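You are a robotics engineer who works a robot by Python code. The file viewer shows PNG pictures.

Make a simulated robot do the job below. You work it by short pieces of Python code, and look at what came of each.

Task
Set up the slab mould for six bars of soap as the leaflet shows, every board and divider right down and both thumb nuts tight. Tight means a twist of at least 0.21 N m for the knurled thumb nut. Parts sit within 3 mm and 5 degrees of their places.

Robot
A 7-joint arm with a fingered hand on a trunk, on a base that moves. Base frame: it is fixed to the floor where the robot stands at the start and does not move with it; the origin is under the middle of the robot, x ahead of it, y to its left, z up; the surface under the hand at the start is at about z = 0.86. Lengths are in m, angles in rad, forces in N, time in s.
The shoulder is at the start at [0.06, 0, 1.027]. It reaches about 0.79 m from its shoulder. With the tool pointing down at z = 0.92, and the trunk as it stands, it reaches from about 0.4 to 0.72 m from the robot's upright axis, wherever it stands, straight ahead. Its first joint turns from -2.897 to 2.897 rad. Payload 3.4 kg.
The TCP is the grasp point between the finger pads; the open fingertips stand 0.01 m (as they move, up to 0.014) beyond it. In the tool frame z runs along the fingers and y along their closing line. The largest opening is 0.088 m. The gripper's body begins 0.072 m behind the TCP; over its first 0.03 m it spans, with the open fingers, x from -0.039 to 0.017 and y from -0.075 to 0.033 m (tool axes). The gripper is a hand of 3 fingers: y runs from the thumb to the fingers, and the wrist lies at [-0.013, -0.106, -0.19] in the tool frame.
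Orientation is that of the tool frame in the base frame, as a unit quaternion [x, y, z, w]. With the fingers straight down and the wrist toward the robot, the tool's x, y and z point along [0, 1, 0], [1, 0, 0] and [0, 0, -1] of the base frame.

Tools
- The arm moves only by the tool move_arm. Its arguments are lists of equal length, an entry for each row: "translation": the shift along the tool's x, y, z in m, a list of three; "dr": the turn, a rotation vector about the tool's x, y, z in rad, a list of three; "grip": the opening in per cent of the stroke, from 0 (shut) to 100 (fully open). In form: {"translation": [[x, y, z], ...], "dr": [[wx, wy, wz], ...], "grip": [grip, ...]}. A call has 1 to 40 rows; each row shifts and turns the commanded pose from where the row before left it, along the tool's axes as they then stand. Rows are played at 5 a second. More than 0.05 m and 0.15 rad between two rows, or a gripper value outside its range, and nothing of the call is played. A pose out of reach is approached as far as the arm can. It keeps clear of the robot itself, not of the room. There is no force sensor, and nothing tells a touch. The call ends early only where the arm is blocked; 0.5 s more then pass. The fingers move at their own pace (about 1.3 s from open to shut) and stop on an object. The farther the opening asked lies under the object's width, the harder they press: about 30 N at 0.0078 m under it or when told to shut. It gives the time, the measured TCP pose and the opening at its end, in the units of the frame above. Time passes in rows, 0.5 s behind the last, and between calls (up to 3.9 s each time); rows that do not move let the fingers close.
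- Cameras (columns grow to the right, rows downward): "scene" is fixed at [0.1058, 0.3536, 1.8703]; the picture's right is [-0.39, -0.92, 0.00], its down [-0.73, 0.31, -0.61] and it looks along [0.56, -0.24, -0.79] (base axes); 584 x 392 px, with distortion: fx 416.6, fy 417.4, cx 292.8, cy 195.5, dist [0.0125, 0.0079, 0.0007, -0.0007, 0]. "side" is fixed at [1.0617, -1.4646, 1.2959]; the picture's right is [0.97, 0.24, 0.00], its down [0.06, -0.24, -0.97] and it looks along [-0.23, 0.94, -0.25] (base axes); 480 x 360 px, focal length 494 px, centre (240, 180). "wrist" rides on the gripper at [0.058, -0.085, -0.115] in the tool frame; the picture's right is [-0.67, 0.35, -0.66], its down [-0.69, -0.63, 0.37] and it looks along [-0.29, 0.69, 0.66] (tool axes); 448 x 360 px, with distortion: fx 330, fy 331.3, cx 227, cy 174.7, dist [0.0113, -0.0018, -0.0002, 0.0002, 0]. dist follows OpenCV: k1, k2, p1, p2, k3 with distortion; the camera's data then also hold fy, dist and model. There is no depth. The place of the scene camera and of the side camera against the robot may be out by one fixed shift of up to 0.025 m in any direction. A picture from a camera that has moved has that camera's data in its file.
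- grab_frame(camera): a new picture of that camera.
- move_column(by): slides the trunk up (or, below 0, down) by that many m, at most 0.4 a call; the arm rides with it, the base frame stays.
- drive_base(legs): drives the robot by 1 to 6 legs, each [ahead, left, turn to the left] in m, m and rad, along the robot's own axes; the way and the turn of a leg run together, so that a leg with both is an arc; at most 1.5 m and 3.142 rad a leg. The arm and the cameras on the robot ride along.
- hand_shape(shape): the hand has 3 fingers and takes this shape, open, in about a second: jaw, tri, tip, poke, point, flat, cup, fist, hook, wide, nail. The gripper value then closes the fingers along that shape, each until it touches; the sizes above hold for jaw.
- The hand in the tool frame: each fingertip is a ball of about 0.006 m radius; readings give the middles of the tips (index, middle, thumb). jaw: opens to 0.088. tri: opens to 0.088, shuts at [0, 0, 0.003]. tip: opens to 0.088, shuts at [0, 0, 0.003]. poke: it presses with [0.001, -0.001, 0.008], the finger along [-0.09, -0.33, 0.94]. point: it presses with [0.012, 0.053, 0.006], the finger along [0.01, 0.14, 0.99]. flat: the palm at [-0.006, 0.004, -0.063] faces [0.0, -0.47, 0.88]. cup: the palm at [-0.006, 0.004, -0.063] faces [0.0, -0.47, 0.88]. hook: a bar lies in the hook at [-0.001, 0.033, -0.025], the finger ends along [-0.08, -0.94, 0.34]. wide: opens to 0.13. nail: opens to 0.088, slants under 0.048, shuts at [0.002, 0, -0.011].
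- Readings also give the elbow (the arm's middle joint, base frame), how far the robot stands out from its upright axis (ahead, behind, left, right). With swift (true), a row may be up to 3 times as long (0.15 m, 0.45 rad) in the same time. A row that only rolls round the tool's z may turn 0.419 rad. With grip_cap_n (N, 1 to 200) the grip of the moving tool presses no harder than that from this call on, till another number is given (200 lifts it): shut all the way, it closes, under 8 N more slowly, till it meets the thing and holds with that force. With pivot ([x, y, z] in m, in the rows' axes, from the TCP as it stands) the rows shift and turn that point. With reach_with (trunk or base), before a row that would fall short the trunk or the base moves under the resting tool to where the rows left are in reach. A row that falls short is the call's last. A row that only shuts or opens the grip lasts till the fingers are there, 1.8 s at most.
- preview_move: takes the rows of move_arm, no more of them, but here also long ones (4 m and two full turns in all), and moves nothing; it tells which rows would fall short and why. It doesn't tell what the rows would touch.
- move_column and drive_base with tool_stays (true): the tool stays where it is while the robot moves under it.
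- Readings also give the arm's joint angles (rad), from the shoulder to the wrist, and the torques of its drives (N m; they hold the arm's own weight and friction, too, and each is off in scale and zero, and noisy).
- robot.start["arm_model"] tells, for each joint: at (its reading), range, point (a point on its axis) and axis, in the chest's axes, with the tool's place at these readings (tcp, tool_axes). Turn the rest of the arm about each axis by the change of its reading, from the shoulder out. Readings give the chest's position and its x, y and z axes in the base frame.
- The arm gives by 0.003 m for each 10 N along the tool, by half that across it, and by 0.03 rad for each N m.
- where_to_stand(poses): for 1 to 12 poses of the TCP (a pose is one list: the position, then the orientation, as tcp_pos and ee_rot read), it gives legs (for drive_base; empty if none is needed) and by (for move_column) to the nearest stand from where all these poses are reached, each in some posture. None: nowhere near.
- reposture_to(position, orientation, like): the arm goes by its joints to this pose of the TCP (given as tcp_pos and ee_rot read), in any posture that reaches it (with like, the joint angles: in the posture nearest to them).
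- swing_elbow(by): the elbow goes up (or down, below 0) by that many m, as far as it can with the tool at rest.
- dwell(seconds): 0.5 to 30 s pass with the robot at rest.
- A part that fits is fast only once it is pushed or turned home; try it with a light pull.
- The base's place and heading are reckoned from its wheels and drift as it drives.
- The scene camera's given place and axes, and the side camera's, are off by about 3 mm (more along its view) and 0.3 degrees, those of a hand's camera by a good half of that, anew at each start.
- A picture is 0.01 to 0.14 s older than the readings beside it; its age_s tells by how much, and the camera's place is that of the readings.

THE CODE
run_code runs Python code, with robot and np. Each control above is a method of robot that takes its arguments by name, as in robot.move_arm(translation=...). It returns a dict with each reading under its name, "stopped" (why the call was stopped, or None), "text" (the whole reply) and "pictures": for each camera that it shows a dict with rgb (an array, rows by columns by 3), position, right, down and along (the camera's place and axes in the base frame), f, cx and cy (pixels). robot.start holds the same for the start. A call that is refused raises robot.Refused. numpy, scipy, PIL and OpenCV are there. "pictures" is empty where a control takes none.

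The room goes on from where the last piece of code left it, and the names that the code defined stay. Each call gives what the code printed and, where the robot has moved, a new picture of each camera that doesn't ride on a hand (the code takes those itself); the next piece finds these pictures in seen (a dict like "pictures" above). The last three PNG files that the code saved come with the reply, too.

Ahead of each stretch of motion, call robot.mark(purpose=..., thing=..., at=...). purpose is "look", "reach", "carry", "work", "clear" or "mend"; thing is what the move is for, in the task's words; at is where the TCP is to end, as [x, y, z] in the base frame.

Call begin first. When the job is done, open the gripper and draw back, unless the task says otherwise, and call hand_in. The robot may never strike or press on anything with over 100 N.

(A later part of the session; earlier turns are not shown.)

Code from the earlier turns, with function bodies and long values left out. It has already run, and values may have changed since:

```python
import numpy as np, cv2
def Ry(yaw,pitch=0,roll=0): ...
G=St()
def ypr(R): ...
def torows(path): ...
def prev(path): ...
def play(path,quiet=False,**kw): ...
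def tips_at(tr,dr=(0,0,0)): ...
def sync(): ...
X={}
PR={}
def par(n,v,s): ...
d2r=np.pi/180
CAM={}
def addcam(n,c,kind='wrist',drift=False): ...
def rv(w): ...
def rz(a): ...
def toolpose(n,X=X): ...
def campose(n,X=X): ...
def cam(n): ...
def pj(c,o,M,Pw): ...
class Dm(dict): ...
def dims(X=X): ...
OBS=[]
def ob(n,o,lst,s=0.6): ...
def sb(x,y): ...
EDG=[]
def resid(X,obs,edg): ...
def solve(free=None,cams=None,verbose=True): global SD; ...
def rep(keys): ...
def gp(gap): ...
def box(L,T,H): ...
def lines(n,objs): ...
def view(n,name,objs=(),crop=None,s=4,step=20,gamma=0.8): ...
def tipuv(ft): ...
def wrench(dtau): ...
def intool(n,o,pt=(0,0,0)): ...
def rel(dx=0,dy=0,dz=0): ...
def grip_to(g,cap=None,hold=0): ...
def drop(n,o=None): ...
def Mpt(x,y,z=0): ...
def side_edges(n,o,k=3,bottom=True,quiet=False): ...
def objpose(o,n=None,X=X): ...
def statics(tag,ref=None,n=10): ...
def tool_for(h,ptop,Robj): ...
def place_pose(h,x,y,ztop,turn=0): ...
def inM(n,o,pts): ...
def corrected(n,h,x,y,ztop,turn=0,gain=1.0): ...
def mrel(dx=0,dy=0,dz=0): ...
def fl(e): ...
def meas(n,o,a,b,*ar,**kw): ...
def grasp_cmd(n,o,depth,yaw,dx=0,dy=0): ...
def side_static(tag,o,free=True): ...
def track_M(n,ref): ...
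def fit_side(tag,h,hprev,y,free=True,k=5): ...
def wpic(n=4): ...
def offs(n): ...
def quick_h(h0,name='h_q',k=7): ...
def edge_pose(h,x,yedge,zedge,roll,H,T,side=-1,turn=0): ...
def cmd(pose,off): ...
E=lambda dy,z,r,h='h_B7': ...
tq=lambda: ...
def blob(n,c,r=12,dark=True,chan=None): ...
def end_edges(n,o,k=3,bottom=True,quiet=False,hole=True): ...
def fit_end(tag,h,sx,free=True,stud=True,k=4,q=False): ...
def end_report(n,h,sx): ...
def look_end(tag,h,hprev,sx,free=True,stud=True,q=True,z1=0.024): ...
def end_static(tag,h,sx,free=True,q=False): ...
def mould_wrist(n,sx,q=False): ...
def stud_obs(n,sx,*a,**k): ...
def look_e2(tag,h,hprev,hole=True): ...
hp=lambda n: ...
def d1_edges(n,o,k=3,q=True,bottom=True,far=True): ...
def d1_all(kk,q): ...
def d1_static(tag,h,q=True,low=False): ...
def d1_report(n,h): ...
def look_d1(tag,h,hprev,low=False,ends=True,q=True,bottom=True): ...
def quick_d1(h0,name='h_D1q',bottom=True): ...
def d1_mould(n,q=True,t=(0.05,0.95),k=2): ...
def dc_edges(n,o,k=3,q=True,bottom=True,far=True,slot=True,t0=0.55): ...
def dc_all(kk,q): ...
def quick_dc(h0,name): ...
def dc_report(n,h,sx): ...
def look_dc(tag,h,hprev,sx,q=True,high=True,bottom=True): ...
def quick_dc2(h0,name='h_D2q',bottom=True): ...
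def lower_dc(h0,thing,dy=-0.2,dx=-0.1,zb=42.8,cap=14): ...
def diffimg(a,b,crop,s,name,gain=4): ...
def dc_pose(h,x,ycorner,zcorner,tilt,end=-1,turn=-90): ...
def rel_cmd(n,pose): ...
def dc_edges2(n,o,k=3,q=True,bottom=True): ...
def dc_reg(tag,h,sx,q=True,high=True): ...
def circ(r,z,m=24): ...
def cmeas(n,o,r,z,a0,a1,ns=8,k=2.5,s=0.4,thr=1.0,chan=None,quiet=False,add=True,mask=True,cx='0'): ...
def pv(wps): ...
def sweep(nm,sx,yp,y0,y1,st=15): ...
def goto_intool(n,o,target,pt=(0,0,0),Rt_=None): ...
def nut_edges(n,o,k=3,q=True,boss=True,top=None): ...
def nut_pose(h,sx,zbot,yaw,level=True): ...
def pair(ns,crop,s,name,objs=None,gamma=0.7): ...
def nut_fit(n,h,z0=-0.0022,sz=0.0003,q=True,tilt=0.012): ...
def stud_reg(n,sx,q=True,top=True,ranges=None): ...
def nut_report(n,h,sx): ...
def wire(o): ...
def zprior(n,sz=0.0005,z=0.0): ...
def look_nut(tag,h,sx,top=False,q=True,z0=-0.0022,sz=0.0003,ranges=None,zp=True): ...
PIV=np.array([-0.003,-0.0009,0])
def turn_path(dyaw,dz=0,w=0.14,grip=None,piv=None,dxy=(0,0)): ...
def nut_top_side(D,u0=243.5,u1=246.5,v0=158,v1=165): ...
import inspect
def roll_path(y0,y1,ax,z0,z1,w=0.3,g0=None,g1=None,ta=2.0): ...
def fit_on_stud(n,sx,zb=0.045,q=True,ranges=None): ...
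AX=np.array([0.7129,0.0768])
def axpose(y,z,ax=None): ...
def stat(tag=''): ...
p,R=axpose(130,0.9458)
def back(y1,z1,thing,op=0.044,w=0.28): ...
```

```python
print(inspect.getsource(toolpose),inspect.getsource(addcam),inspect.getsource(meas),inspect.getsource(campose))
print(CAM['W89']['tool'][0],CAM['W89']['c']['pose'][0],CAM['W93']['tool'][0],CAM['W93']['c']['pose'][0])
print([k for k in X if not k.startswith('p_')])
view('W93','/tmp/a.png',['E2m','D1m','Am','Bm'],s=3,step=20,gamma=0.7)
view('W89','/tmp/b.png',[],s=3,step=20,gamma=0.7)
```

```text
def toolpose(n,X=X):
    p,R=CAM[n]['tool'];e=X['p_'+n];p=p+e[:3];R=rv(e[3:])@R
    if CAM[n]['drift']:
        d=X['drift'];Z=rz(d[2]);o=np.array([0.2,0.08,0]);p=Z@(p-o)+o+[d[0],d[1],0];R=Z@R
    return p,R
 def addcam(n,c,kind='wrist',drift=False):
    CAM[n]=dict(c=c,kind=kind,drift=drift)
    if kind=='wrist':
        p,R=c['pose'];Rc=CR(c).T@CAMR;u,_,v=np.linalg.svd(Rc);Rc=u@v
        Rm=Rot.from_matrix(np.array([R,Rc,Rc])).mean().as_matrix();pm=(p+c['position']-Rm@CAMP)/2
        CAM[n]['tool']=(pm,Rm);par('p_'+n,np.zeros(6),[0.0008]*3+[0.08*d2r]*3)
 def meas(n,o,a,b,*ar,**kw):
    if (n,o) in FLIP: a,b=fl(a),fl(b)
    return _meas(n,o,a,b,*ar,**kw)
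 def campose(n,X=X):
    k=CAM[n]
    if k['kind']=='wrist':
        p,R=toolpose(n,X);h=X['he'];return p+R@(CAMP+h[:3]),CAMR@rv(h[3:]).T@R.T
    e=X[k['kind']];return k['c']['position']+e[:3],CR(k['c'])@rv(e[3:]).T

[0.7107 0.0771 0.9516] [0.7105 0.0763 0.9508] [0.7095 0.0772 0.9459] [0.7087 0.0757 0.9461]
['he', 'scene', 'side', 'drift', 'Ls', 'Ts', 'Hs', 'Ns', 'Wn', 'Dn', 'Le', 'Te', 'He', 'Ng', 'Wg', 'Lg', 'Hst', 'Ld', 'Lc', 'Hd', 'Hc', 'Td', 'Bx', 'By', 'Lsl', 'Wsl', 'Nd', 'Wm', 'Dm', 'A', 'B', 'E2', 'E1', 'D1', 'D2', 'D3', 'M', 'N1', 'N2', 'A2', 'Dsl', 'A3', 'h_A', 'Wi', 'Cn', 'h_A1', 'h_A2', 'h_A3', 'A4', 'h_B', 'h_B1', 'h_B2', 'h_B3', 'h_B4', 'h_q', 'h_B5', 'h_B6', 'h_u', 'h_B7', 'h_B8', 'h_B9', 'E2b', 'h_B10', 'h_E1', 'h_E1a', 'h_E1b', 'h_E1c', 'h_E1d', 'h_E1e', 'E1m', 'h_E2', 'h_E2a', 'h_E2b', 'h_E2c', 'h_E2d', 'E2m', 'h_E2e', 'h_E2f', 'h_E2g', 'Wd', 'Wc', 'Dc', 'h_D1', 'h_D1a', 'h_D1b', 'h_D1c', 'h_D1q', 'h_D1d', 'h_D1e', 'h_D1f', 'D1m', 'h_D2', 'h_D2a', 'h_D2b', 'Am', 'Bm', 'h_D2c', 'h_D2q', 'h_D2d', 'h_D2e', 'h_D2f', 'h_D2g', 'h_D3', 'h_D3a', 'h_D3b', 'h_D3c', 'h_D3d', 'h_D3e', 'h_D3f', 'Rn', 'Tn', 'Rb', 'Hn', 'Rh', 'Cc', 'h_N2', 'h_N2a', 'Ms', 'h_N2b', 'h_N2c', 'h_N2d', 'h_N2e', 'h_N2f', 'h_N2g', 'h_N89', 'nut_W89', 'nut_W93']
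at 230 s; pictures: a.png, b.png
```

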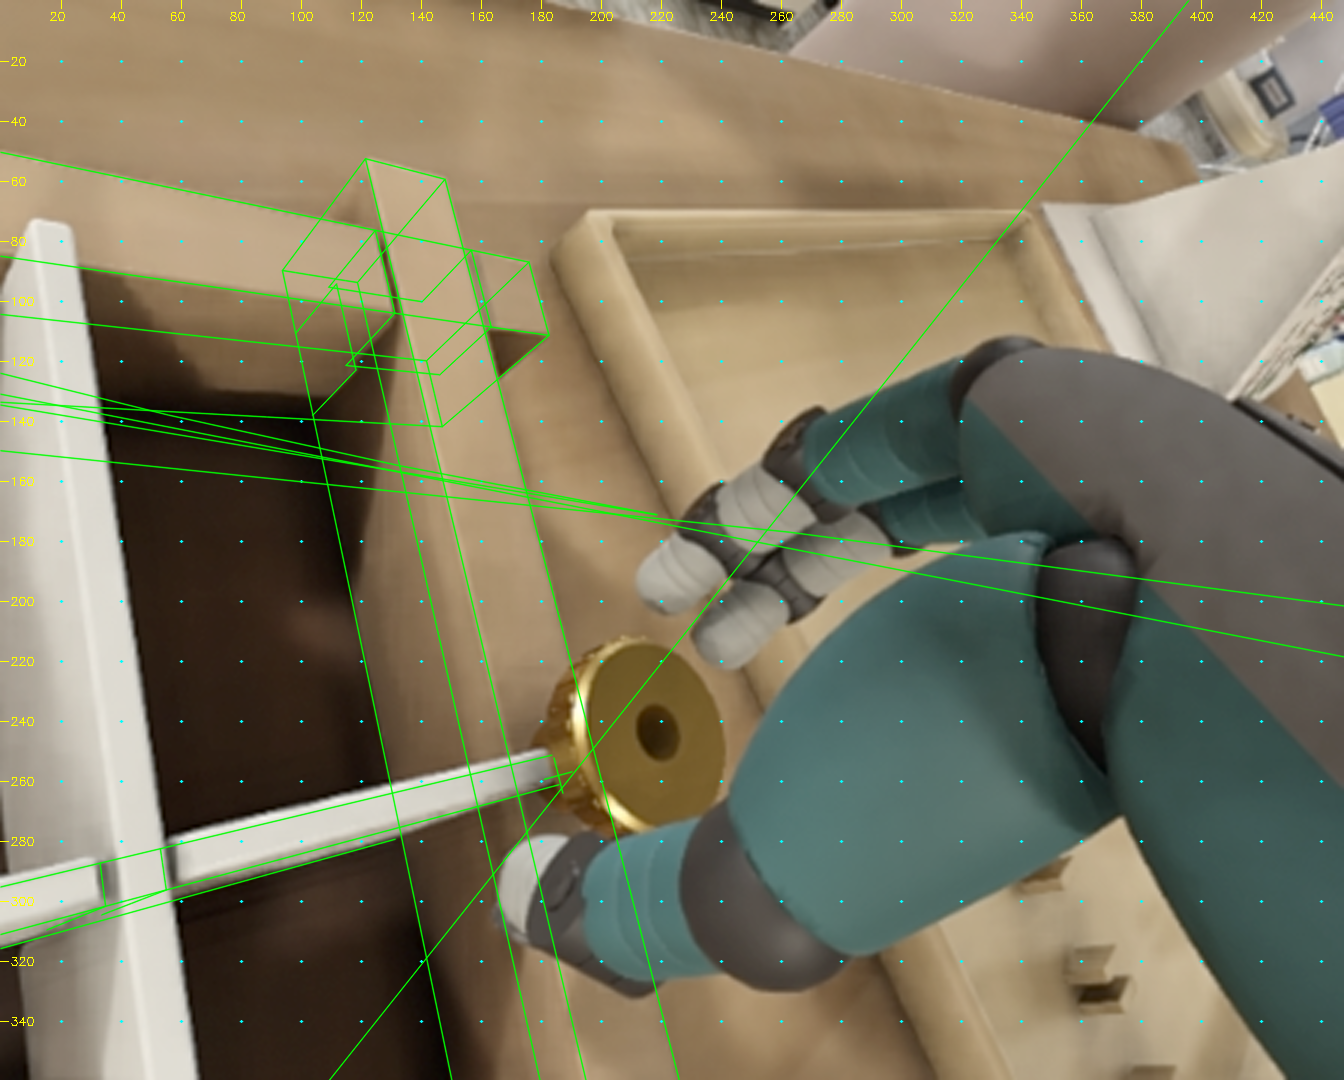

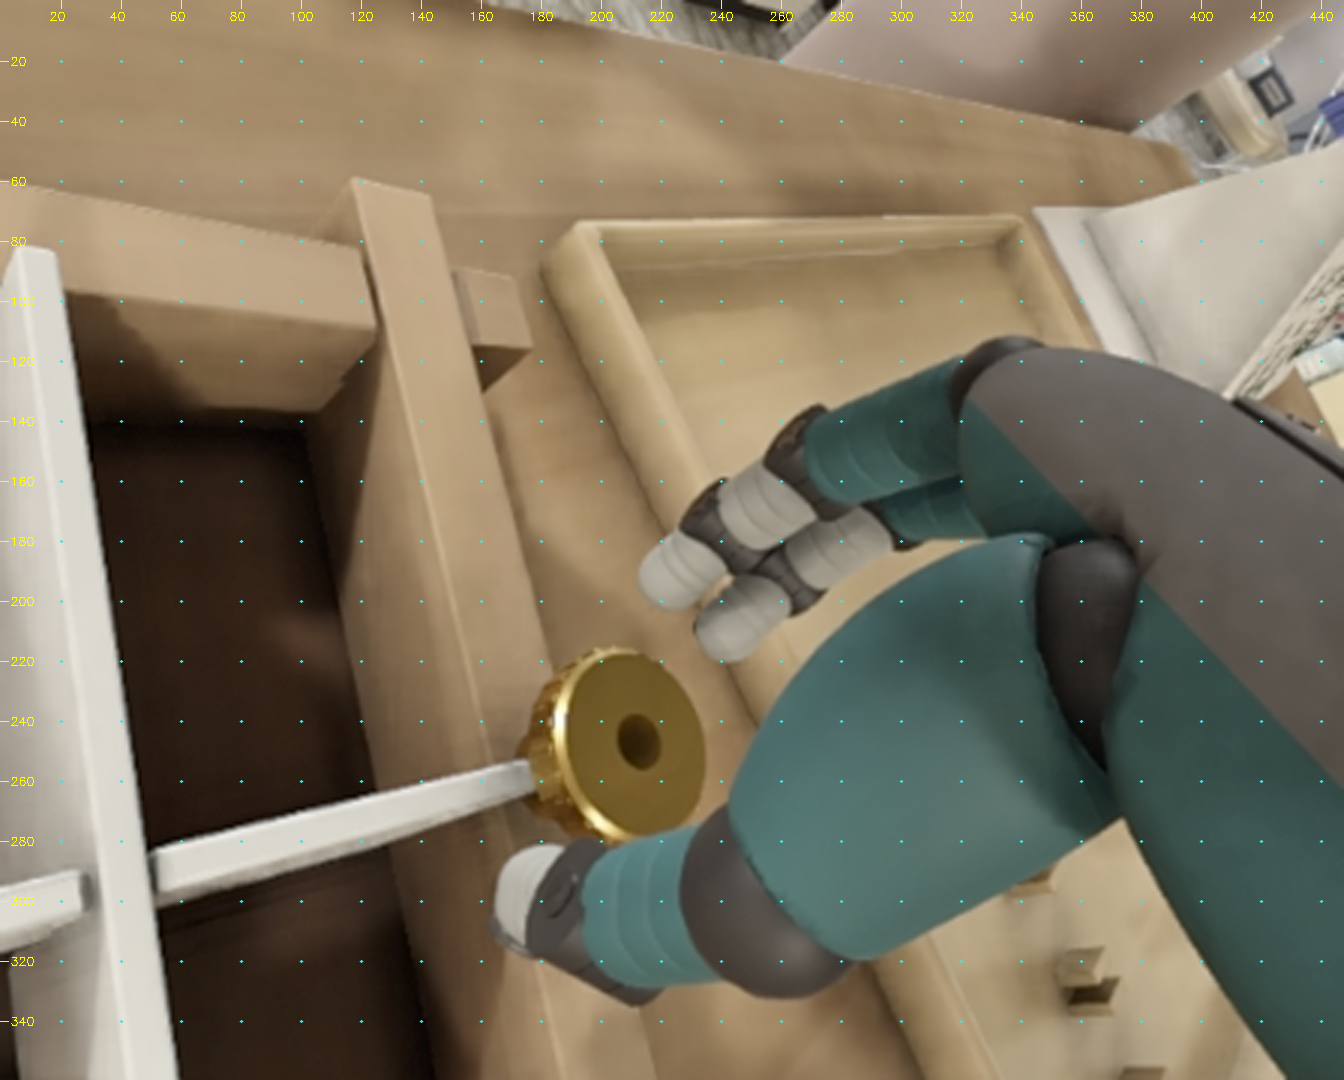

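```python
def stroke(y1,z0,z1,thing,tags,cap=10,ymid=0,lim=0.24,w=0.2,hold_xy=None):
    y0=ypr(G.Rc)[0]
    robot.mark(purpose='work',thing=thing+': grip and screw it down',at=axpose(y1,z1)[0].tolist())
    p,R=axpose(y0,z0,hold_xy)
    rows=[(p,R,0)] if np.linalg.norm(p-G.pc)<0.0003 else [((G.pc+p)/2,R,gp(0.040)),(p,R,gp(0.035)),(p,R,0)]
    play(rows,quiet=True,grip_cap_n=cap);stat('closed')
    ys=[y0]+([ymid] if ymid is not None else [])+[y1]
    for i,(a,b) in enumerate(zip(ys[:-1],ys[1:])):
        f=lambda y:z0+(z1-z0)*(y-y0)/(y1-y0)
        play(roll_path(a,b,AX,f(a),f(b),w=w),quiet=True);stat('at')
        t=tags+'abc'[i];addcam('W'+t,wpic(4))
        try: print('   hole',blob('W'+t,(220,243.5),12)[0],G.r['fingertips'])
        except Exception as e: print(e)
        if abs(G.r['joint torques'][6])>lim: print('torque up');return False
    return True
ok=stroke(-135,0.9452,0.9438,'left thumb nut','94',ymid=None,hold_xy=AX+[0,-0.001])
statics('94','W94a');print(nut_top_side('D94'))
if ok:
    back(145,0.9440,'left thumb nut')
    addcam('W95',wpic(8));statics('95','W95');print(nut_top_side('D95'))
    o=fit_on_stud('W95',1,zb=0.042,q=False)
    view('W95','/tmp/a.png',[],crop=(130,170,280,310),s=6,step=10,gamma=0.6)
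```

```text
closed yaw 129.8 (cmd 130.0) axis [714.6  76.5] z 947.1 cmd 945.2 gap 0.0232 tau [0.75, -12.4, 3.93, -1.94, 0.02, -0.08, 0.08]
at yaw -135.3 (cmd -135.0) axis [715.5  75.8] z 945.1 cmd 943.8 gap 0.0213 tau [-0.67, -10.94, 1.19, -4.1, 0.42, 0.45, 0.08]
   hole [223.6323 246.2346] [[0.0054, 0.0141, 0.0032], [-0.0087, 0.0186, 0.0027], [-0.0007, -0.0179, 0.0017]]
(np.float64(161.71), np.float32(0.54), np.float32(0.28))
back yaw 144.8 (cmd 145.0) axis [715.9  75.3] z 944.7 cmd 944.0 gap 0.0426 tau [-0.27, -13.21, 3.25, -1.86, 0.33, 0.38, 0.06]
(np.float64(161.72), np.float32(0.55), np.float32(0.27))
W95 E2m -Le/2,-Te/2,0 | Le/2,-Te/2,0 [0.3, -0.1, 0.2, 0.2, 0.4, 0.3]
W95 E2m -Le/2,-Te/2,0 | Le/2,-Te/2,0 [0.4, -0.2]
W95 D1m -Ld/2,1*Td/2,0 | Ld/2,1*Td/2,0 [0.1, -0.0, -0.1, -0.1, -0.2, -0.2, -0.2]
W95 D1m -Ld/2,-1*Td/2,0 | Ld/2,-1*Td/2,0 [1.0, 0.8, 0.6, 0.4, 0.0, -0.4, -0.4]
rms 0.68 n 22 it 2
W95 nut_W95 Rh 0 [-0.1, 0.0, 0.0, -0.1, 0.1, -0.2, -0.1, -0.1, 0.0, 0.0, 0.1, -0.1]
W95 nut_W95 Rn-Cc*0.6 -Cc*0.2 [-0.2, -0.8, 1.5, 1.0, -0.2]
rms 0.73 n 39 it 3
nut_W95 [712.79, 77.14, 947.33, 0.0, 1.09, 1.95] ± [0.16, 0.37, 0.48, 0.06, 1.04, 1.27]
p_W95 [-0.89, 0.42, -0.77, -0.06, -0.08, -0.07] ± [0.27, 0.74, 0.95, 0.15, 0.13, 0.11]
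bottom/top in M [[0.29, 1.06, 42.52], [-0.14, 0.26, 65.71]] top in tool [-1.5775  0.4122 -2.9539]
at 244 s; pictures: scene, side, a.png
```

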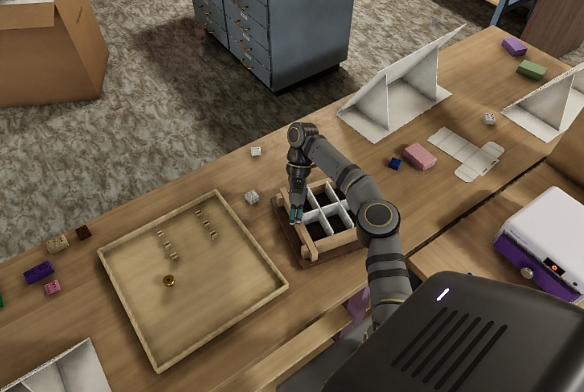

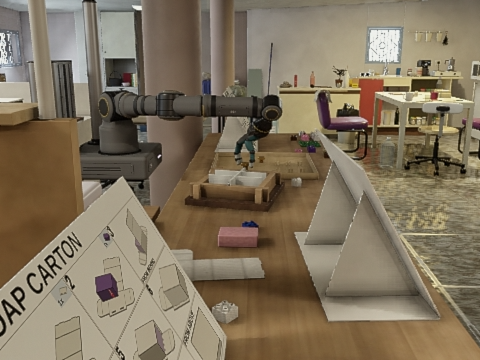

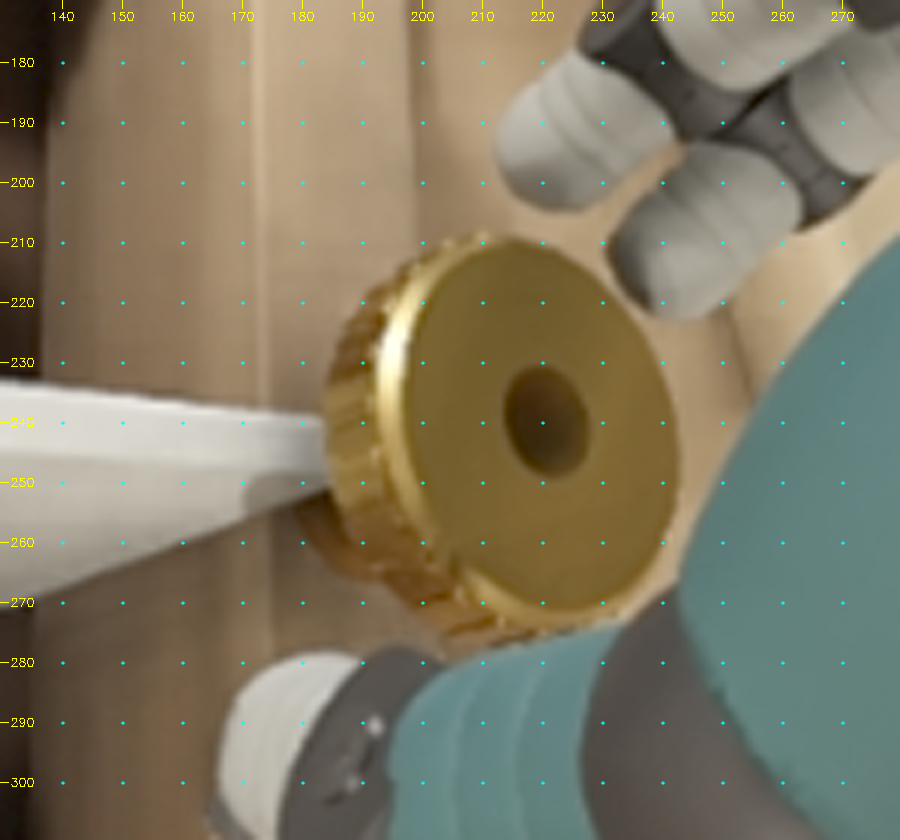

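```python
ok=stroke(-135,0.9440,0.9436,'left thumb nut','96',ymid=None)
statics('96','W96a');print(nut_top_side('D96'))
if ok:
    back(145,0.9440,'left thumb nut')
    addcam('W97',wpic(8));statics('97','W97');print(nut_top_side('D97'))
    o=fit_on_stud('W97',1,zb=0.042,q=False)
    pair(['W95','W97'],(150,200,260,300),6,'/tmp/a.png',gamma=0.6)
```

```text
closed yaw 144.8 (cmd 145.0) axis [715.5  75.6] z 944.6 cmd 944.0 gap 0.0245 tau [0.43, -13.14, 3.73, -1.49, 0.25, -0.05, 0.09]
at yaw -135.2 (cmd -135.0) axis [714.3  73. ] z 945.7 cmd 943.6 gap 0.0173 tau [-3.74, -13.05, 2.28, -5.71, 1.95, 0.32, 0.0]
   hole [218.4218 241.5517] [[0.0042, 0.0058, 0.0006], [-0.0094, 0.021, 0.0055], [0.0022, -0.006, 0.0004]]
(np.float64(164.99), np.float32(0.6), np.float32(0.58))
back yaw 144.5 (cmd 145.0) axis [714.4  78.3] z 943.2 cmd 944.0 gap 0.044 tau [-0.24, -13.23, 3.18, -2.17, 0.23, 0.29, 0.09]
(np.float64(162.18), np.float32(0.54), np.float32(0.27))
W97 E2m -Le/2,-Te/2,0 | Le/2,-Te/2,0 [-0.1, -2.5, 0.6, 0.3, -0.2, -0.9, -0.9]
W97 E2m -Le/2,-Te/2,0 | Le/2,-Te/2,0 [0.7, -0.7]
W97 D1m -Ld/2,1*Td/2,0 | Ld/2,1*Td/2,0 [1.5, 2.3, 2.5, -0.1, 1.9]
W97 D1m -Ld/2,-1*Td/2,0 | Ld/2,-1*Td/2,0 [-0.4, -1.2, 0.6, -0.8, 2.5, -2.1]
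rms 2.66 n 20 it 3
W97 nut_W97 Rh 0 [2.0, -1.3, 1.7, 0.1, 1.4, 1.5]
W97 nut_W97 Rn-Cc*0.6 -Cc*0.2 [-0.3, 1.8, -0.9, -2.1]
rms 3.33 n 30 it 7
nut_W97 [714.02, 77.59, 949.24, -0.0, 4.89, -2.96] ± [0.21, 0.38, 0.51, 0.06, 1.61, 1.77]
p_W97 [-0.05, -0.35, 1.07, 0.06, 0.15, -0.02] ± [0.31, 0.85, 1.09, 0.15, 0.13, 0.12]
bottom/top in M [[2.34, -2.11, 44.53], [0.34, -0.96, 67.61]] top in tool [-2.006  -0.934  -4.2808]
at 257 s; pictures: scene, side, a.png
```

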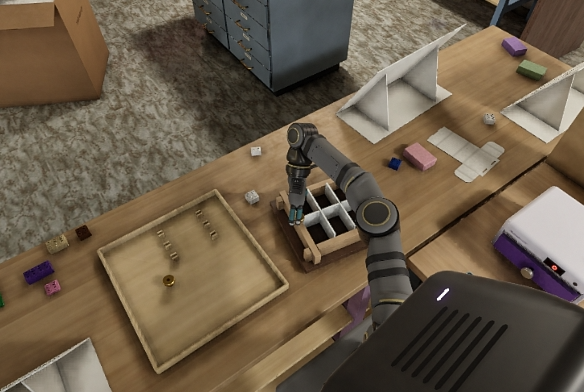

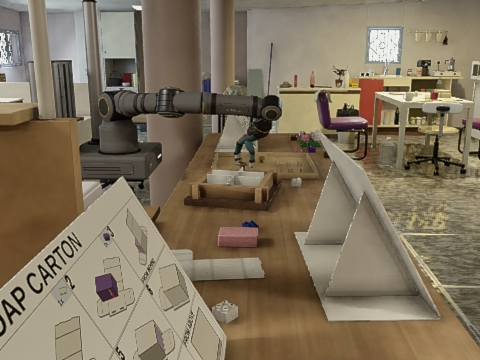

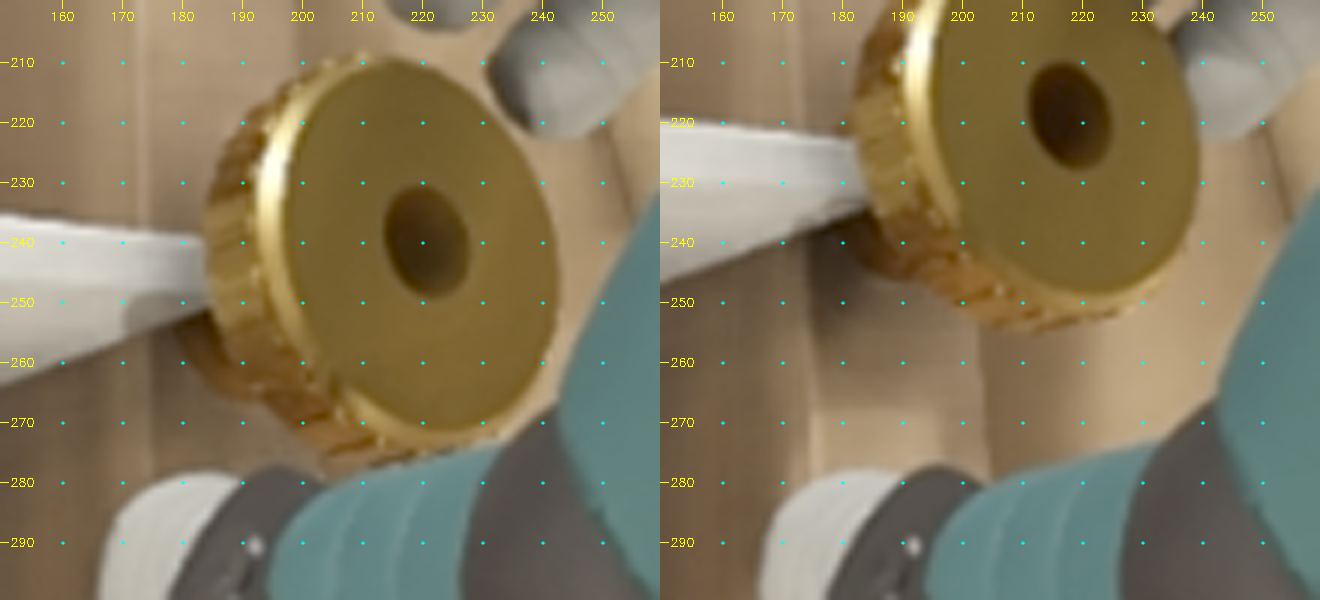

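```python
pair(['W94a','W96a'],(100,130,330,340),3,'/tmp/a.png',gamma=0.7)
pair(['S95','S96','S97'],(265,165,395,285),4,'/tmp/b.png')
view('W97','/tmp/c.png',[],s=3,step=20,gamma=0.7)
print(G.r['fingertips'])
```

```text
[[0.0047, 0.0282, 0.004], [-0.0092, 0.0284, 0.003], [0.0004, -0.0281, 0.0018]]
at 257 s; pictures: a.png, b.png, c.png
```

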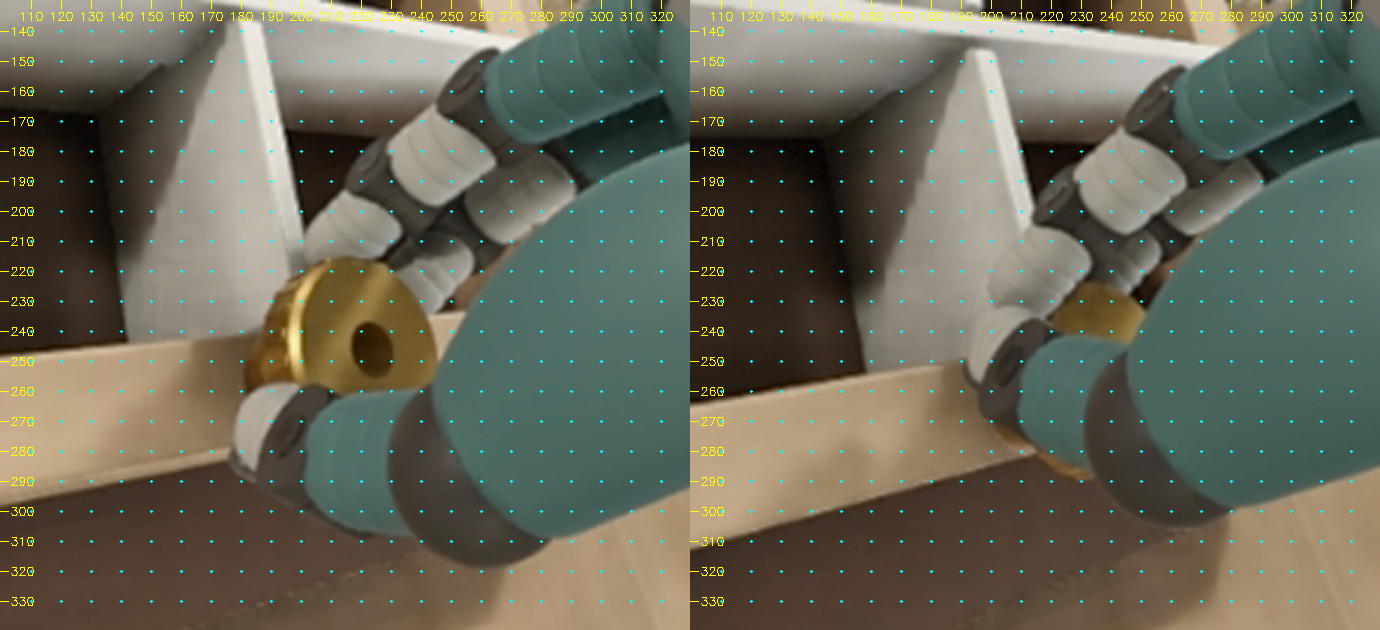

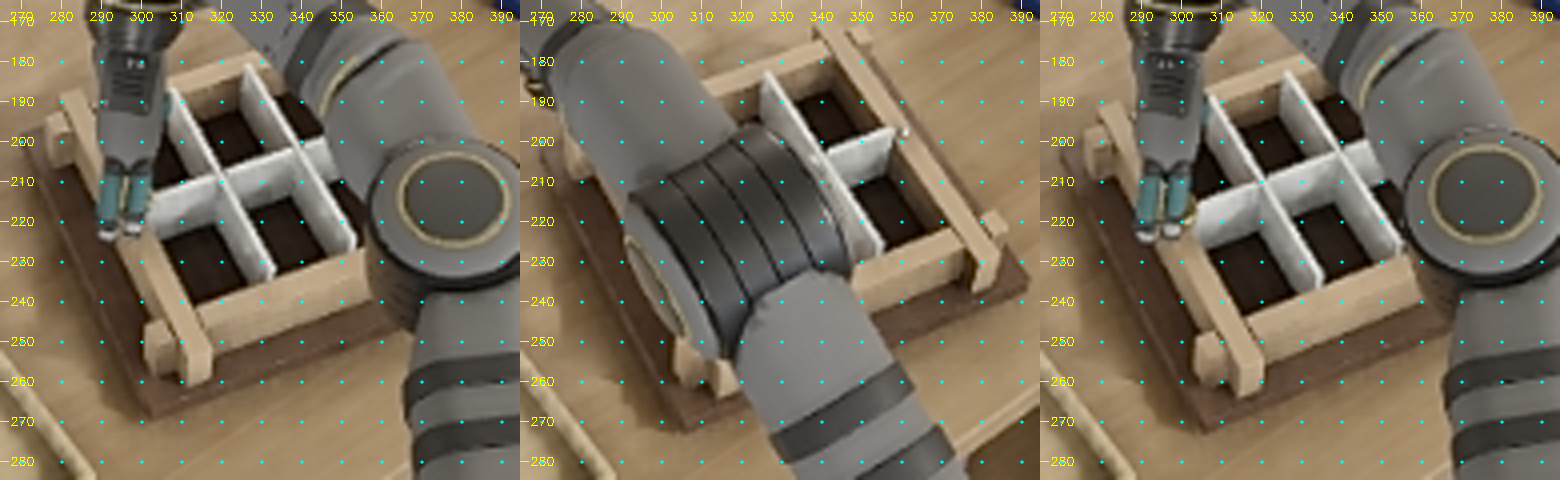

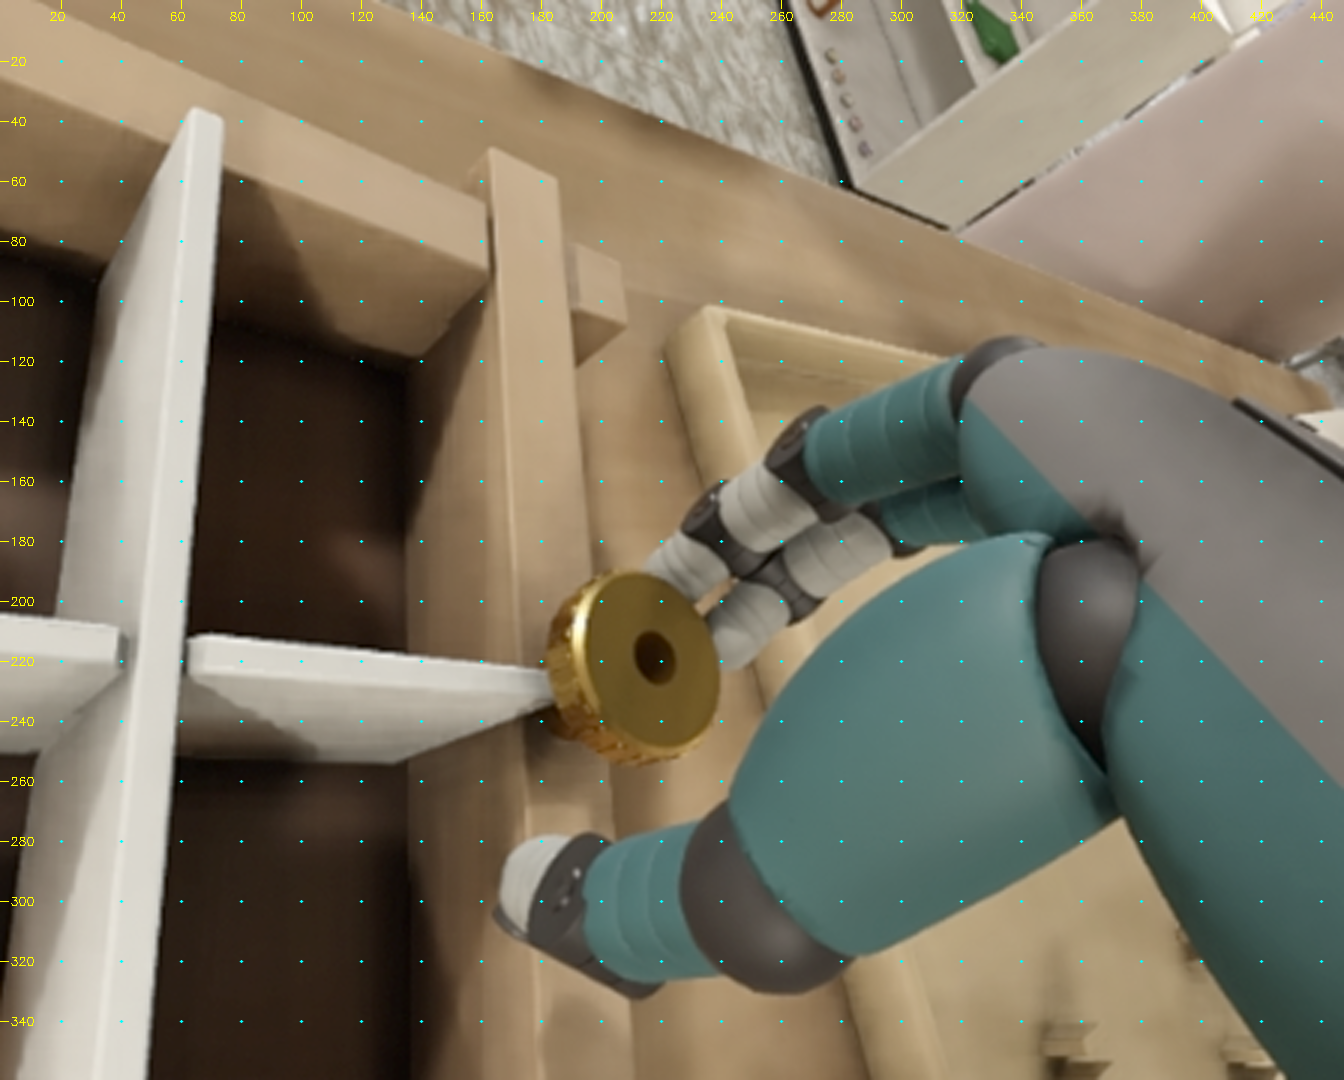

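```python
MO=['M','Ms','E1m','E2m','D1m','Am','Bm']
X_MO0={k:X[k].copy() for k in MO}
def shiftM(dv,base=None,Y=None):
    """planar shift of the whole mould: dx,dy (m), dyaw about the mould's centre"""
    base=X_MO0 if base is None else base;Y=X if Y is None else Y;c=base['M'][:3]
    for k in MO:
        v=base[k].copy();v[:3]=c+rz(dv[2])@(v[:3]-c)+[dv[0],dv[1],0];v[3]+=dv[2];Y[k]=v
    return Y
from scipy.optimize import least_squares
def fitM(cams,dv0,free=(),base=None):
    edg=[e for e in EDG if e[0] in cams and e[1] in MO];obs=[o for o in OBS if o[0] in cams and o[1] in MO]
    sz=np.cumsum([3]+[len(X[k]) for k in free])
    def un(x):
        Y=shiftM(x[:3],base,dict(X))
        for k,a,b in zip(free,sz[:-1],sz[1:]): Y[k]=x[a:b]
        return Y
    def f(x):
        Y=un(x);r=resid(Y,obs,edg);r=np.sign(r)*np.sqrt(2*2.25*(np.sqrt(1+r*r/2.25)-1))
        return np.concatenate([r]+[(Y[k]-PR[k][0])/PR[k][1] for k in free])
    s=least_squares(f,np.concatenate([dv0]+[X[k] for k in free]),x_scale=1e-3,diff_step=None)
    X.update(un(s.x));print('dM',(s.x[:2]*1000).round(2),np.degrees(s.x[2]).round(2),'rms',np.sqrt(np.mean(s.fun**2)).round(2),len(s.fun));return s.x[:3]
print(wire('M')[:14])
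shiftM([-0.012,0.001,np.radians(3.0)])
X['p_W97']=np.array([-0.0007,0.0005,-0.001,0,0,0])
view('W97','/tmp/a.png',['E2m','D1m','Bm'],crop=(0,0,300,360),s=3,step=20,gamma=0.7)
view('S96','/tmp/b.png',['M','E1m','E2m','D1m','Am','Bm'],crop=(265,160,400,285),s=8,step=10,gamma=0.7)
```

```text
[('Lg/2,-Ng-Wg/2,0', 'Lg/2,-Ng+Wg/2,0'), ('Lg/2,-Ng-Wg/2,0', '-Lg/2,-Ng-Wg/2,0'), ('Lg/2,-Ng+Wg/2,0', '-Lg/2,-Ng+Wg/2,0'), ('-Lg/2,-Ng-Wg/2,0', '-Lg/2,-Ng+Wg/2,0'), ('Lg/2,Ng-Wg/2,0', 'Lg/2,Ng+Wg/2,0'), ('Lg/2,Ng-Wg/2,0', '-Lg/2,Ng-Wg/2,0'), ('Lg/2,Ng+Wg/2,0', '-Lg/2,Ng+Wg/2,0'), ('-Lg/2,Ng-Wg/2,0', '-Lg/2,Ng+Wg/2,0'), ('Ns,0,0', 'Ns,0,Hst'), ('-Ns,0,0', '-Ns,0,Hst'), ('-1*Bx/2,-1*By/2,0', 'Bx/2,-1*By/2,0'), ('-1*Bx/2,1*By/2,0', 'Bx/2,1*By/2,0'), ('-1*Bx/2,-By/2,0', '-1*Bx/2,By/2,0'), ('1*Bx/2,-By/2,0', '1*Bx/2,By/2,0')]
at 257 s; pictures: a.png, b.png
```

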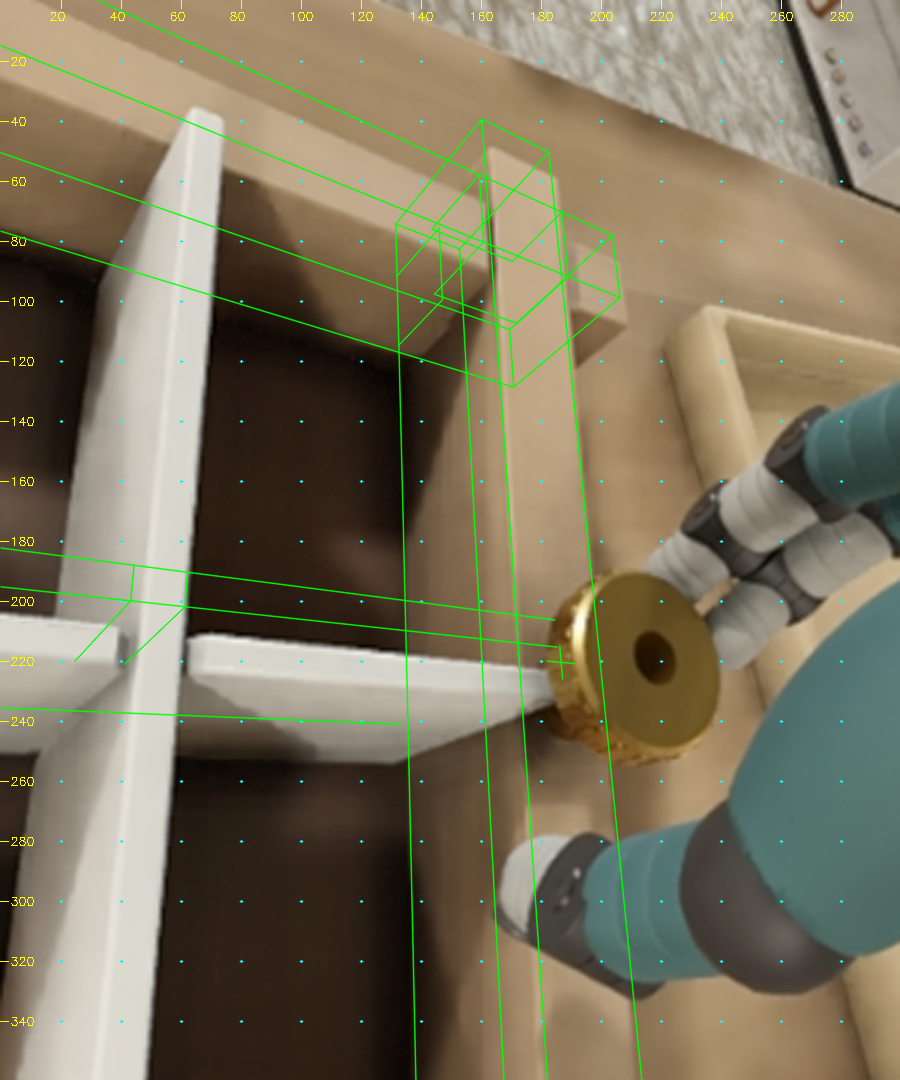

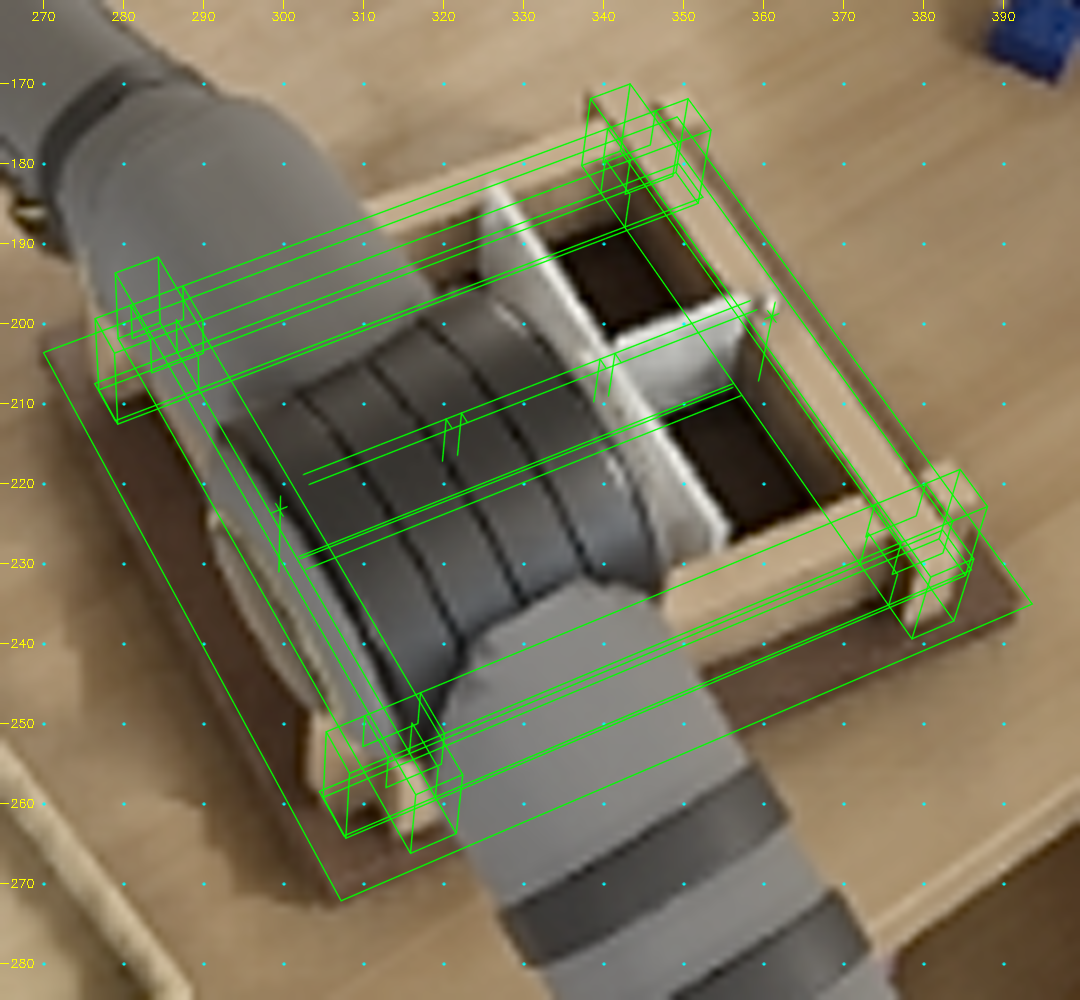

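```python
def medges(n,k=3,q=True,sx=1):
    for o in MO: drop(n,o)
    E='E2m' if sx>0 else 'E1m'
    meas(n,E,'-Le/2,-Te/2,0','Le/2,-Te/2,0',0.62,0.85,k=k,ns=7,s=0.5,thr=1,quiet=q)
    meas(n,E,'-Le/2,-Te/2,0','Le/2,-Te/2,0',0.33,0.42,k=k,ns=4,s=0.5,thr=1,quiet=q)
    meas(n,E,'Le/2,-Te/2,0','Le/2,Te/2,0',0.2,0.8,k=k,ns=4,s=0.5,thr=1,quiet=q)
    t=(0.72,0.95) if sx>0 else (0.05,0.28)
    meas(n,'D1m','-Ld/2,Td/2,0','Ld/2,Td/2,0',*t,k=k,ns=7,s=0.7,quiet=q,thr=5)
    for s_ in(1,-1): meas(n,'Bm',f'-Ls/2,{s_}*Ts/2,0',f'Ls/2,{s_}*Ts/2,0',0.68,0.86,k=k,ns=7,s=0.7,quiet=q,thr=1)
shiftM([-0.0065,0.001,np.radians(2.3)])
PR['p_W97']=(np.array([-0.0007,0.0005,-0.001,0,0,0]),np.array([0.0007]*3+[0.1*d2r]*3))
dv=np.array([-0.0065,0.001,np.radians(2.3)])
for kk in(6,3,2): medges('W97',kk,q=kk>2);dv=fitM(['W97'],dv,['p_W97'])
rep(['p_W97'])
view('W97','/tmp/a.png',['E2m','D1m','Bm'],crop=(0,0,300,360),s=3,step=20,gamma=0.7)
view('S96','/tmp/b.png',['M','E1m','D1m','Ms'],crop=(265,160,400,285),s=8,step=10,gamma=0.7)
pair(['D95','D97'],(175,150,295,215),6,'/tmp/c.png')
```

```text
dM [-4.13 -0.37] 2.33 rms 0.89 38
dM [-4.64 -1.04] 1.79 rms 0.79 39
W97 E2m -Le/2,-Te/2,0 | Le/2,-Te/2,0 [0.5, 0.3, 0.0, -0.0, -0.2, 0.2, 0.0]
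W97 E2m -Le/2,-Te/2,0 | Le/2,-Te/2,0 [-0.5]
W97 E2m Le/2,-Te/2,0 | Le/2,Te/2,0 [0.2, 0.1, 0.2, 0.2]
W97 D1m -Ld/2,Td/2,0 | Ld/2,Td/2,0 [0.6, 0.6, 0.3, 0.1, 0.1, -0.1, -0.2]
W97 Bm -Ls/2,1*Ts/2,0 | Ls/2,1*Ts/2,0 [0.4, 0.3, 0.3, 0.3, 0.3, 0.2]
W97 Bm -Ls/2,-1*Ts/2,0 | Ls/2,-1*Ts/2,0 [0.2, -0.4, -0.7, -0.8, -0.9, -0.9, 0.6]
dM [-4.58 -0.94] 1.86 rms 0.75 38
p_W97 [-0.7, 0.5, -2.85, -0.01, -0.15, -0.0] ± [0.31, 0.85, 1.09, 0.15, 0.13, 0.12]
at 257 s; pictures: a.png, b.png, c.png
```

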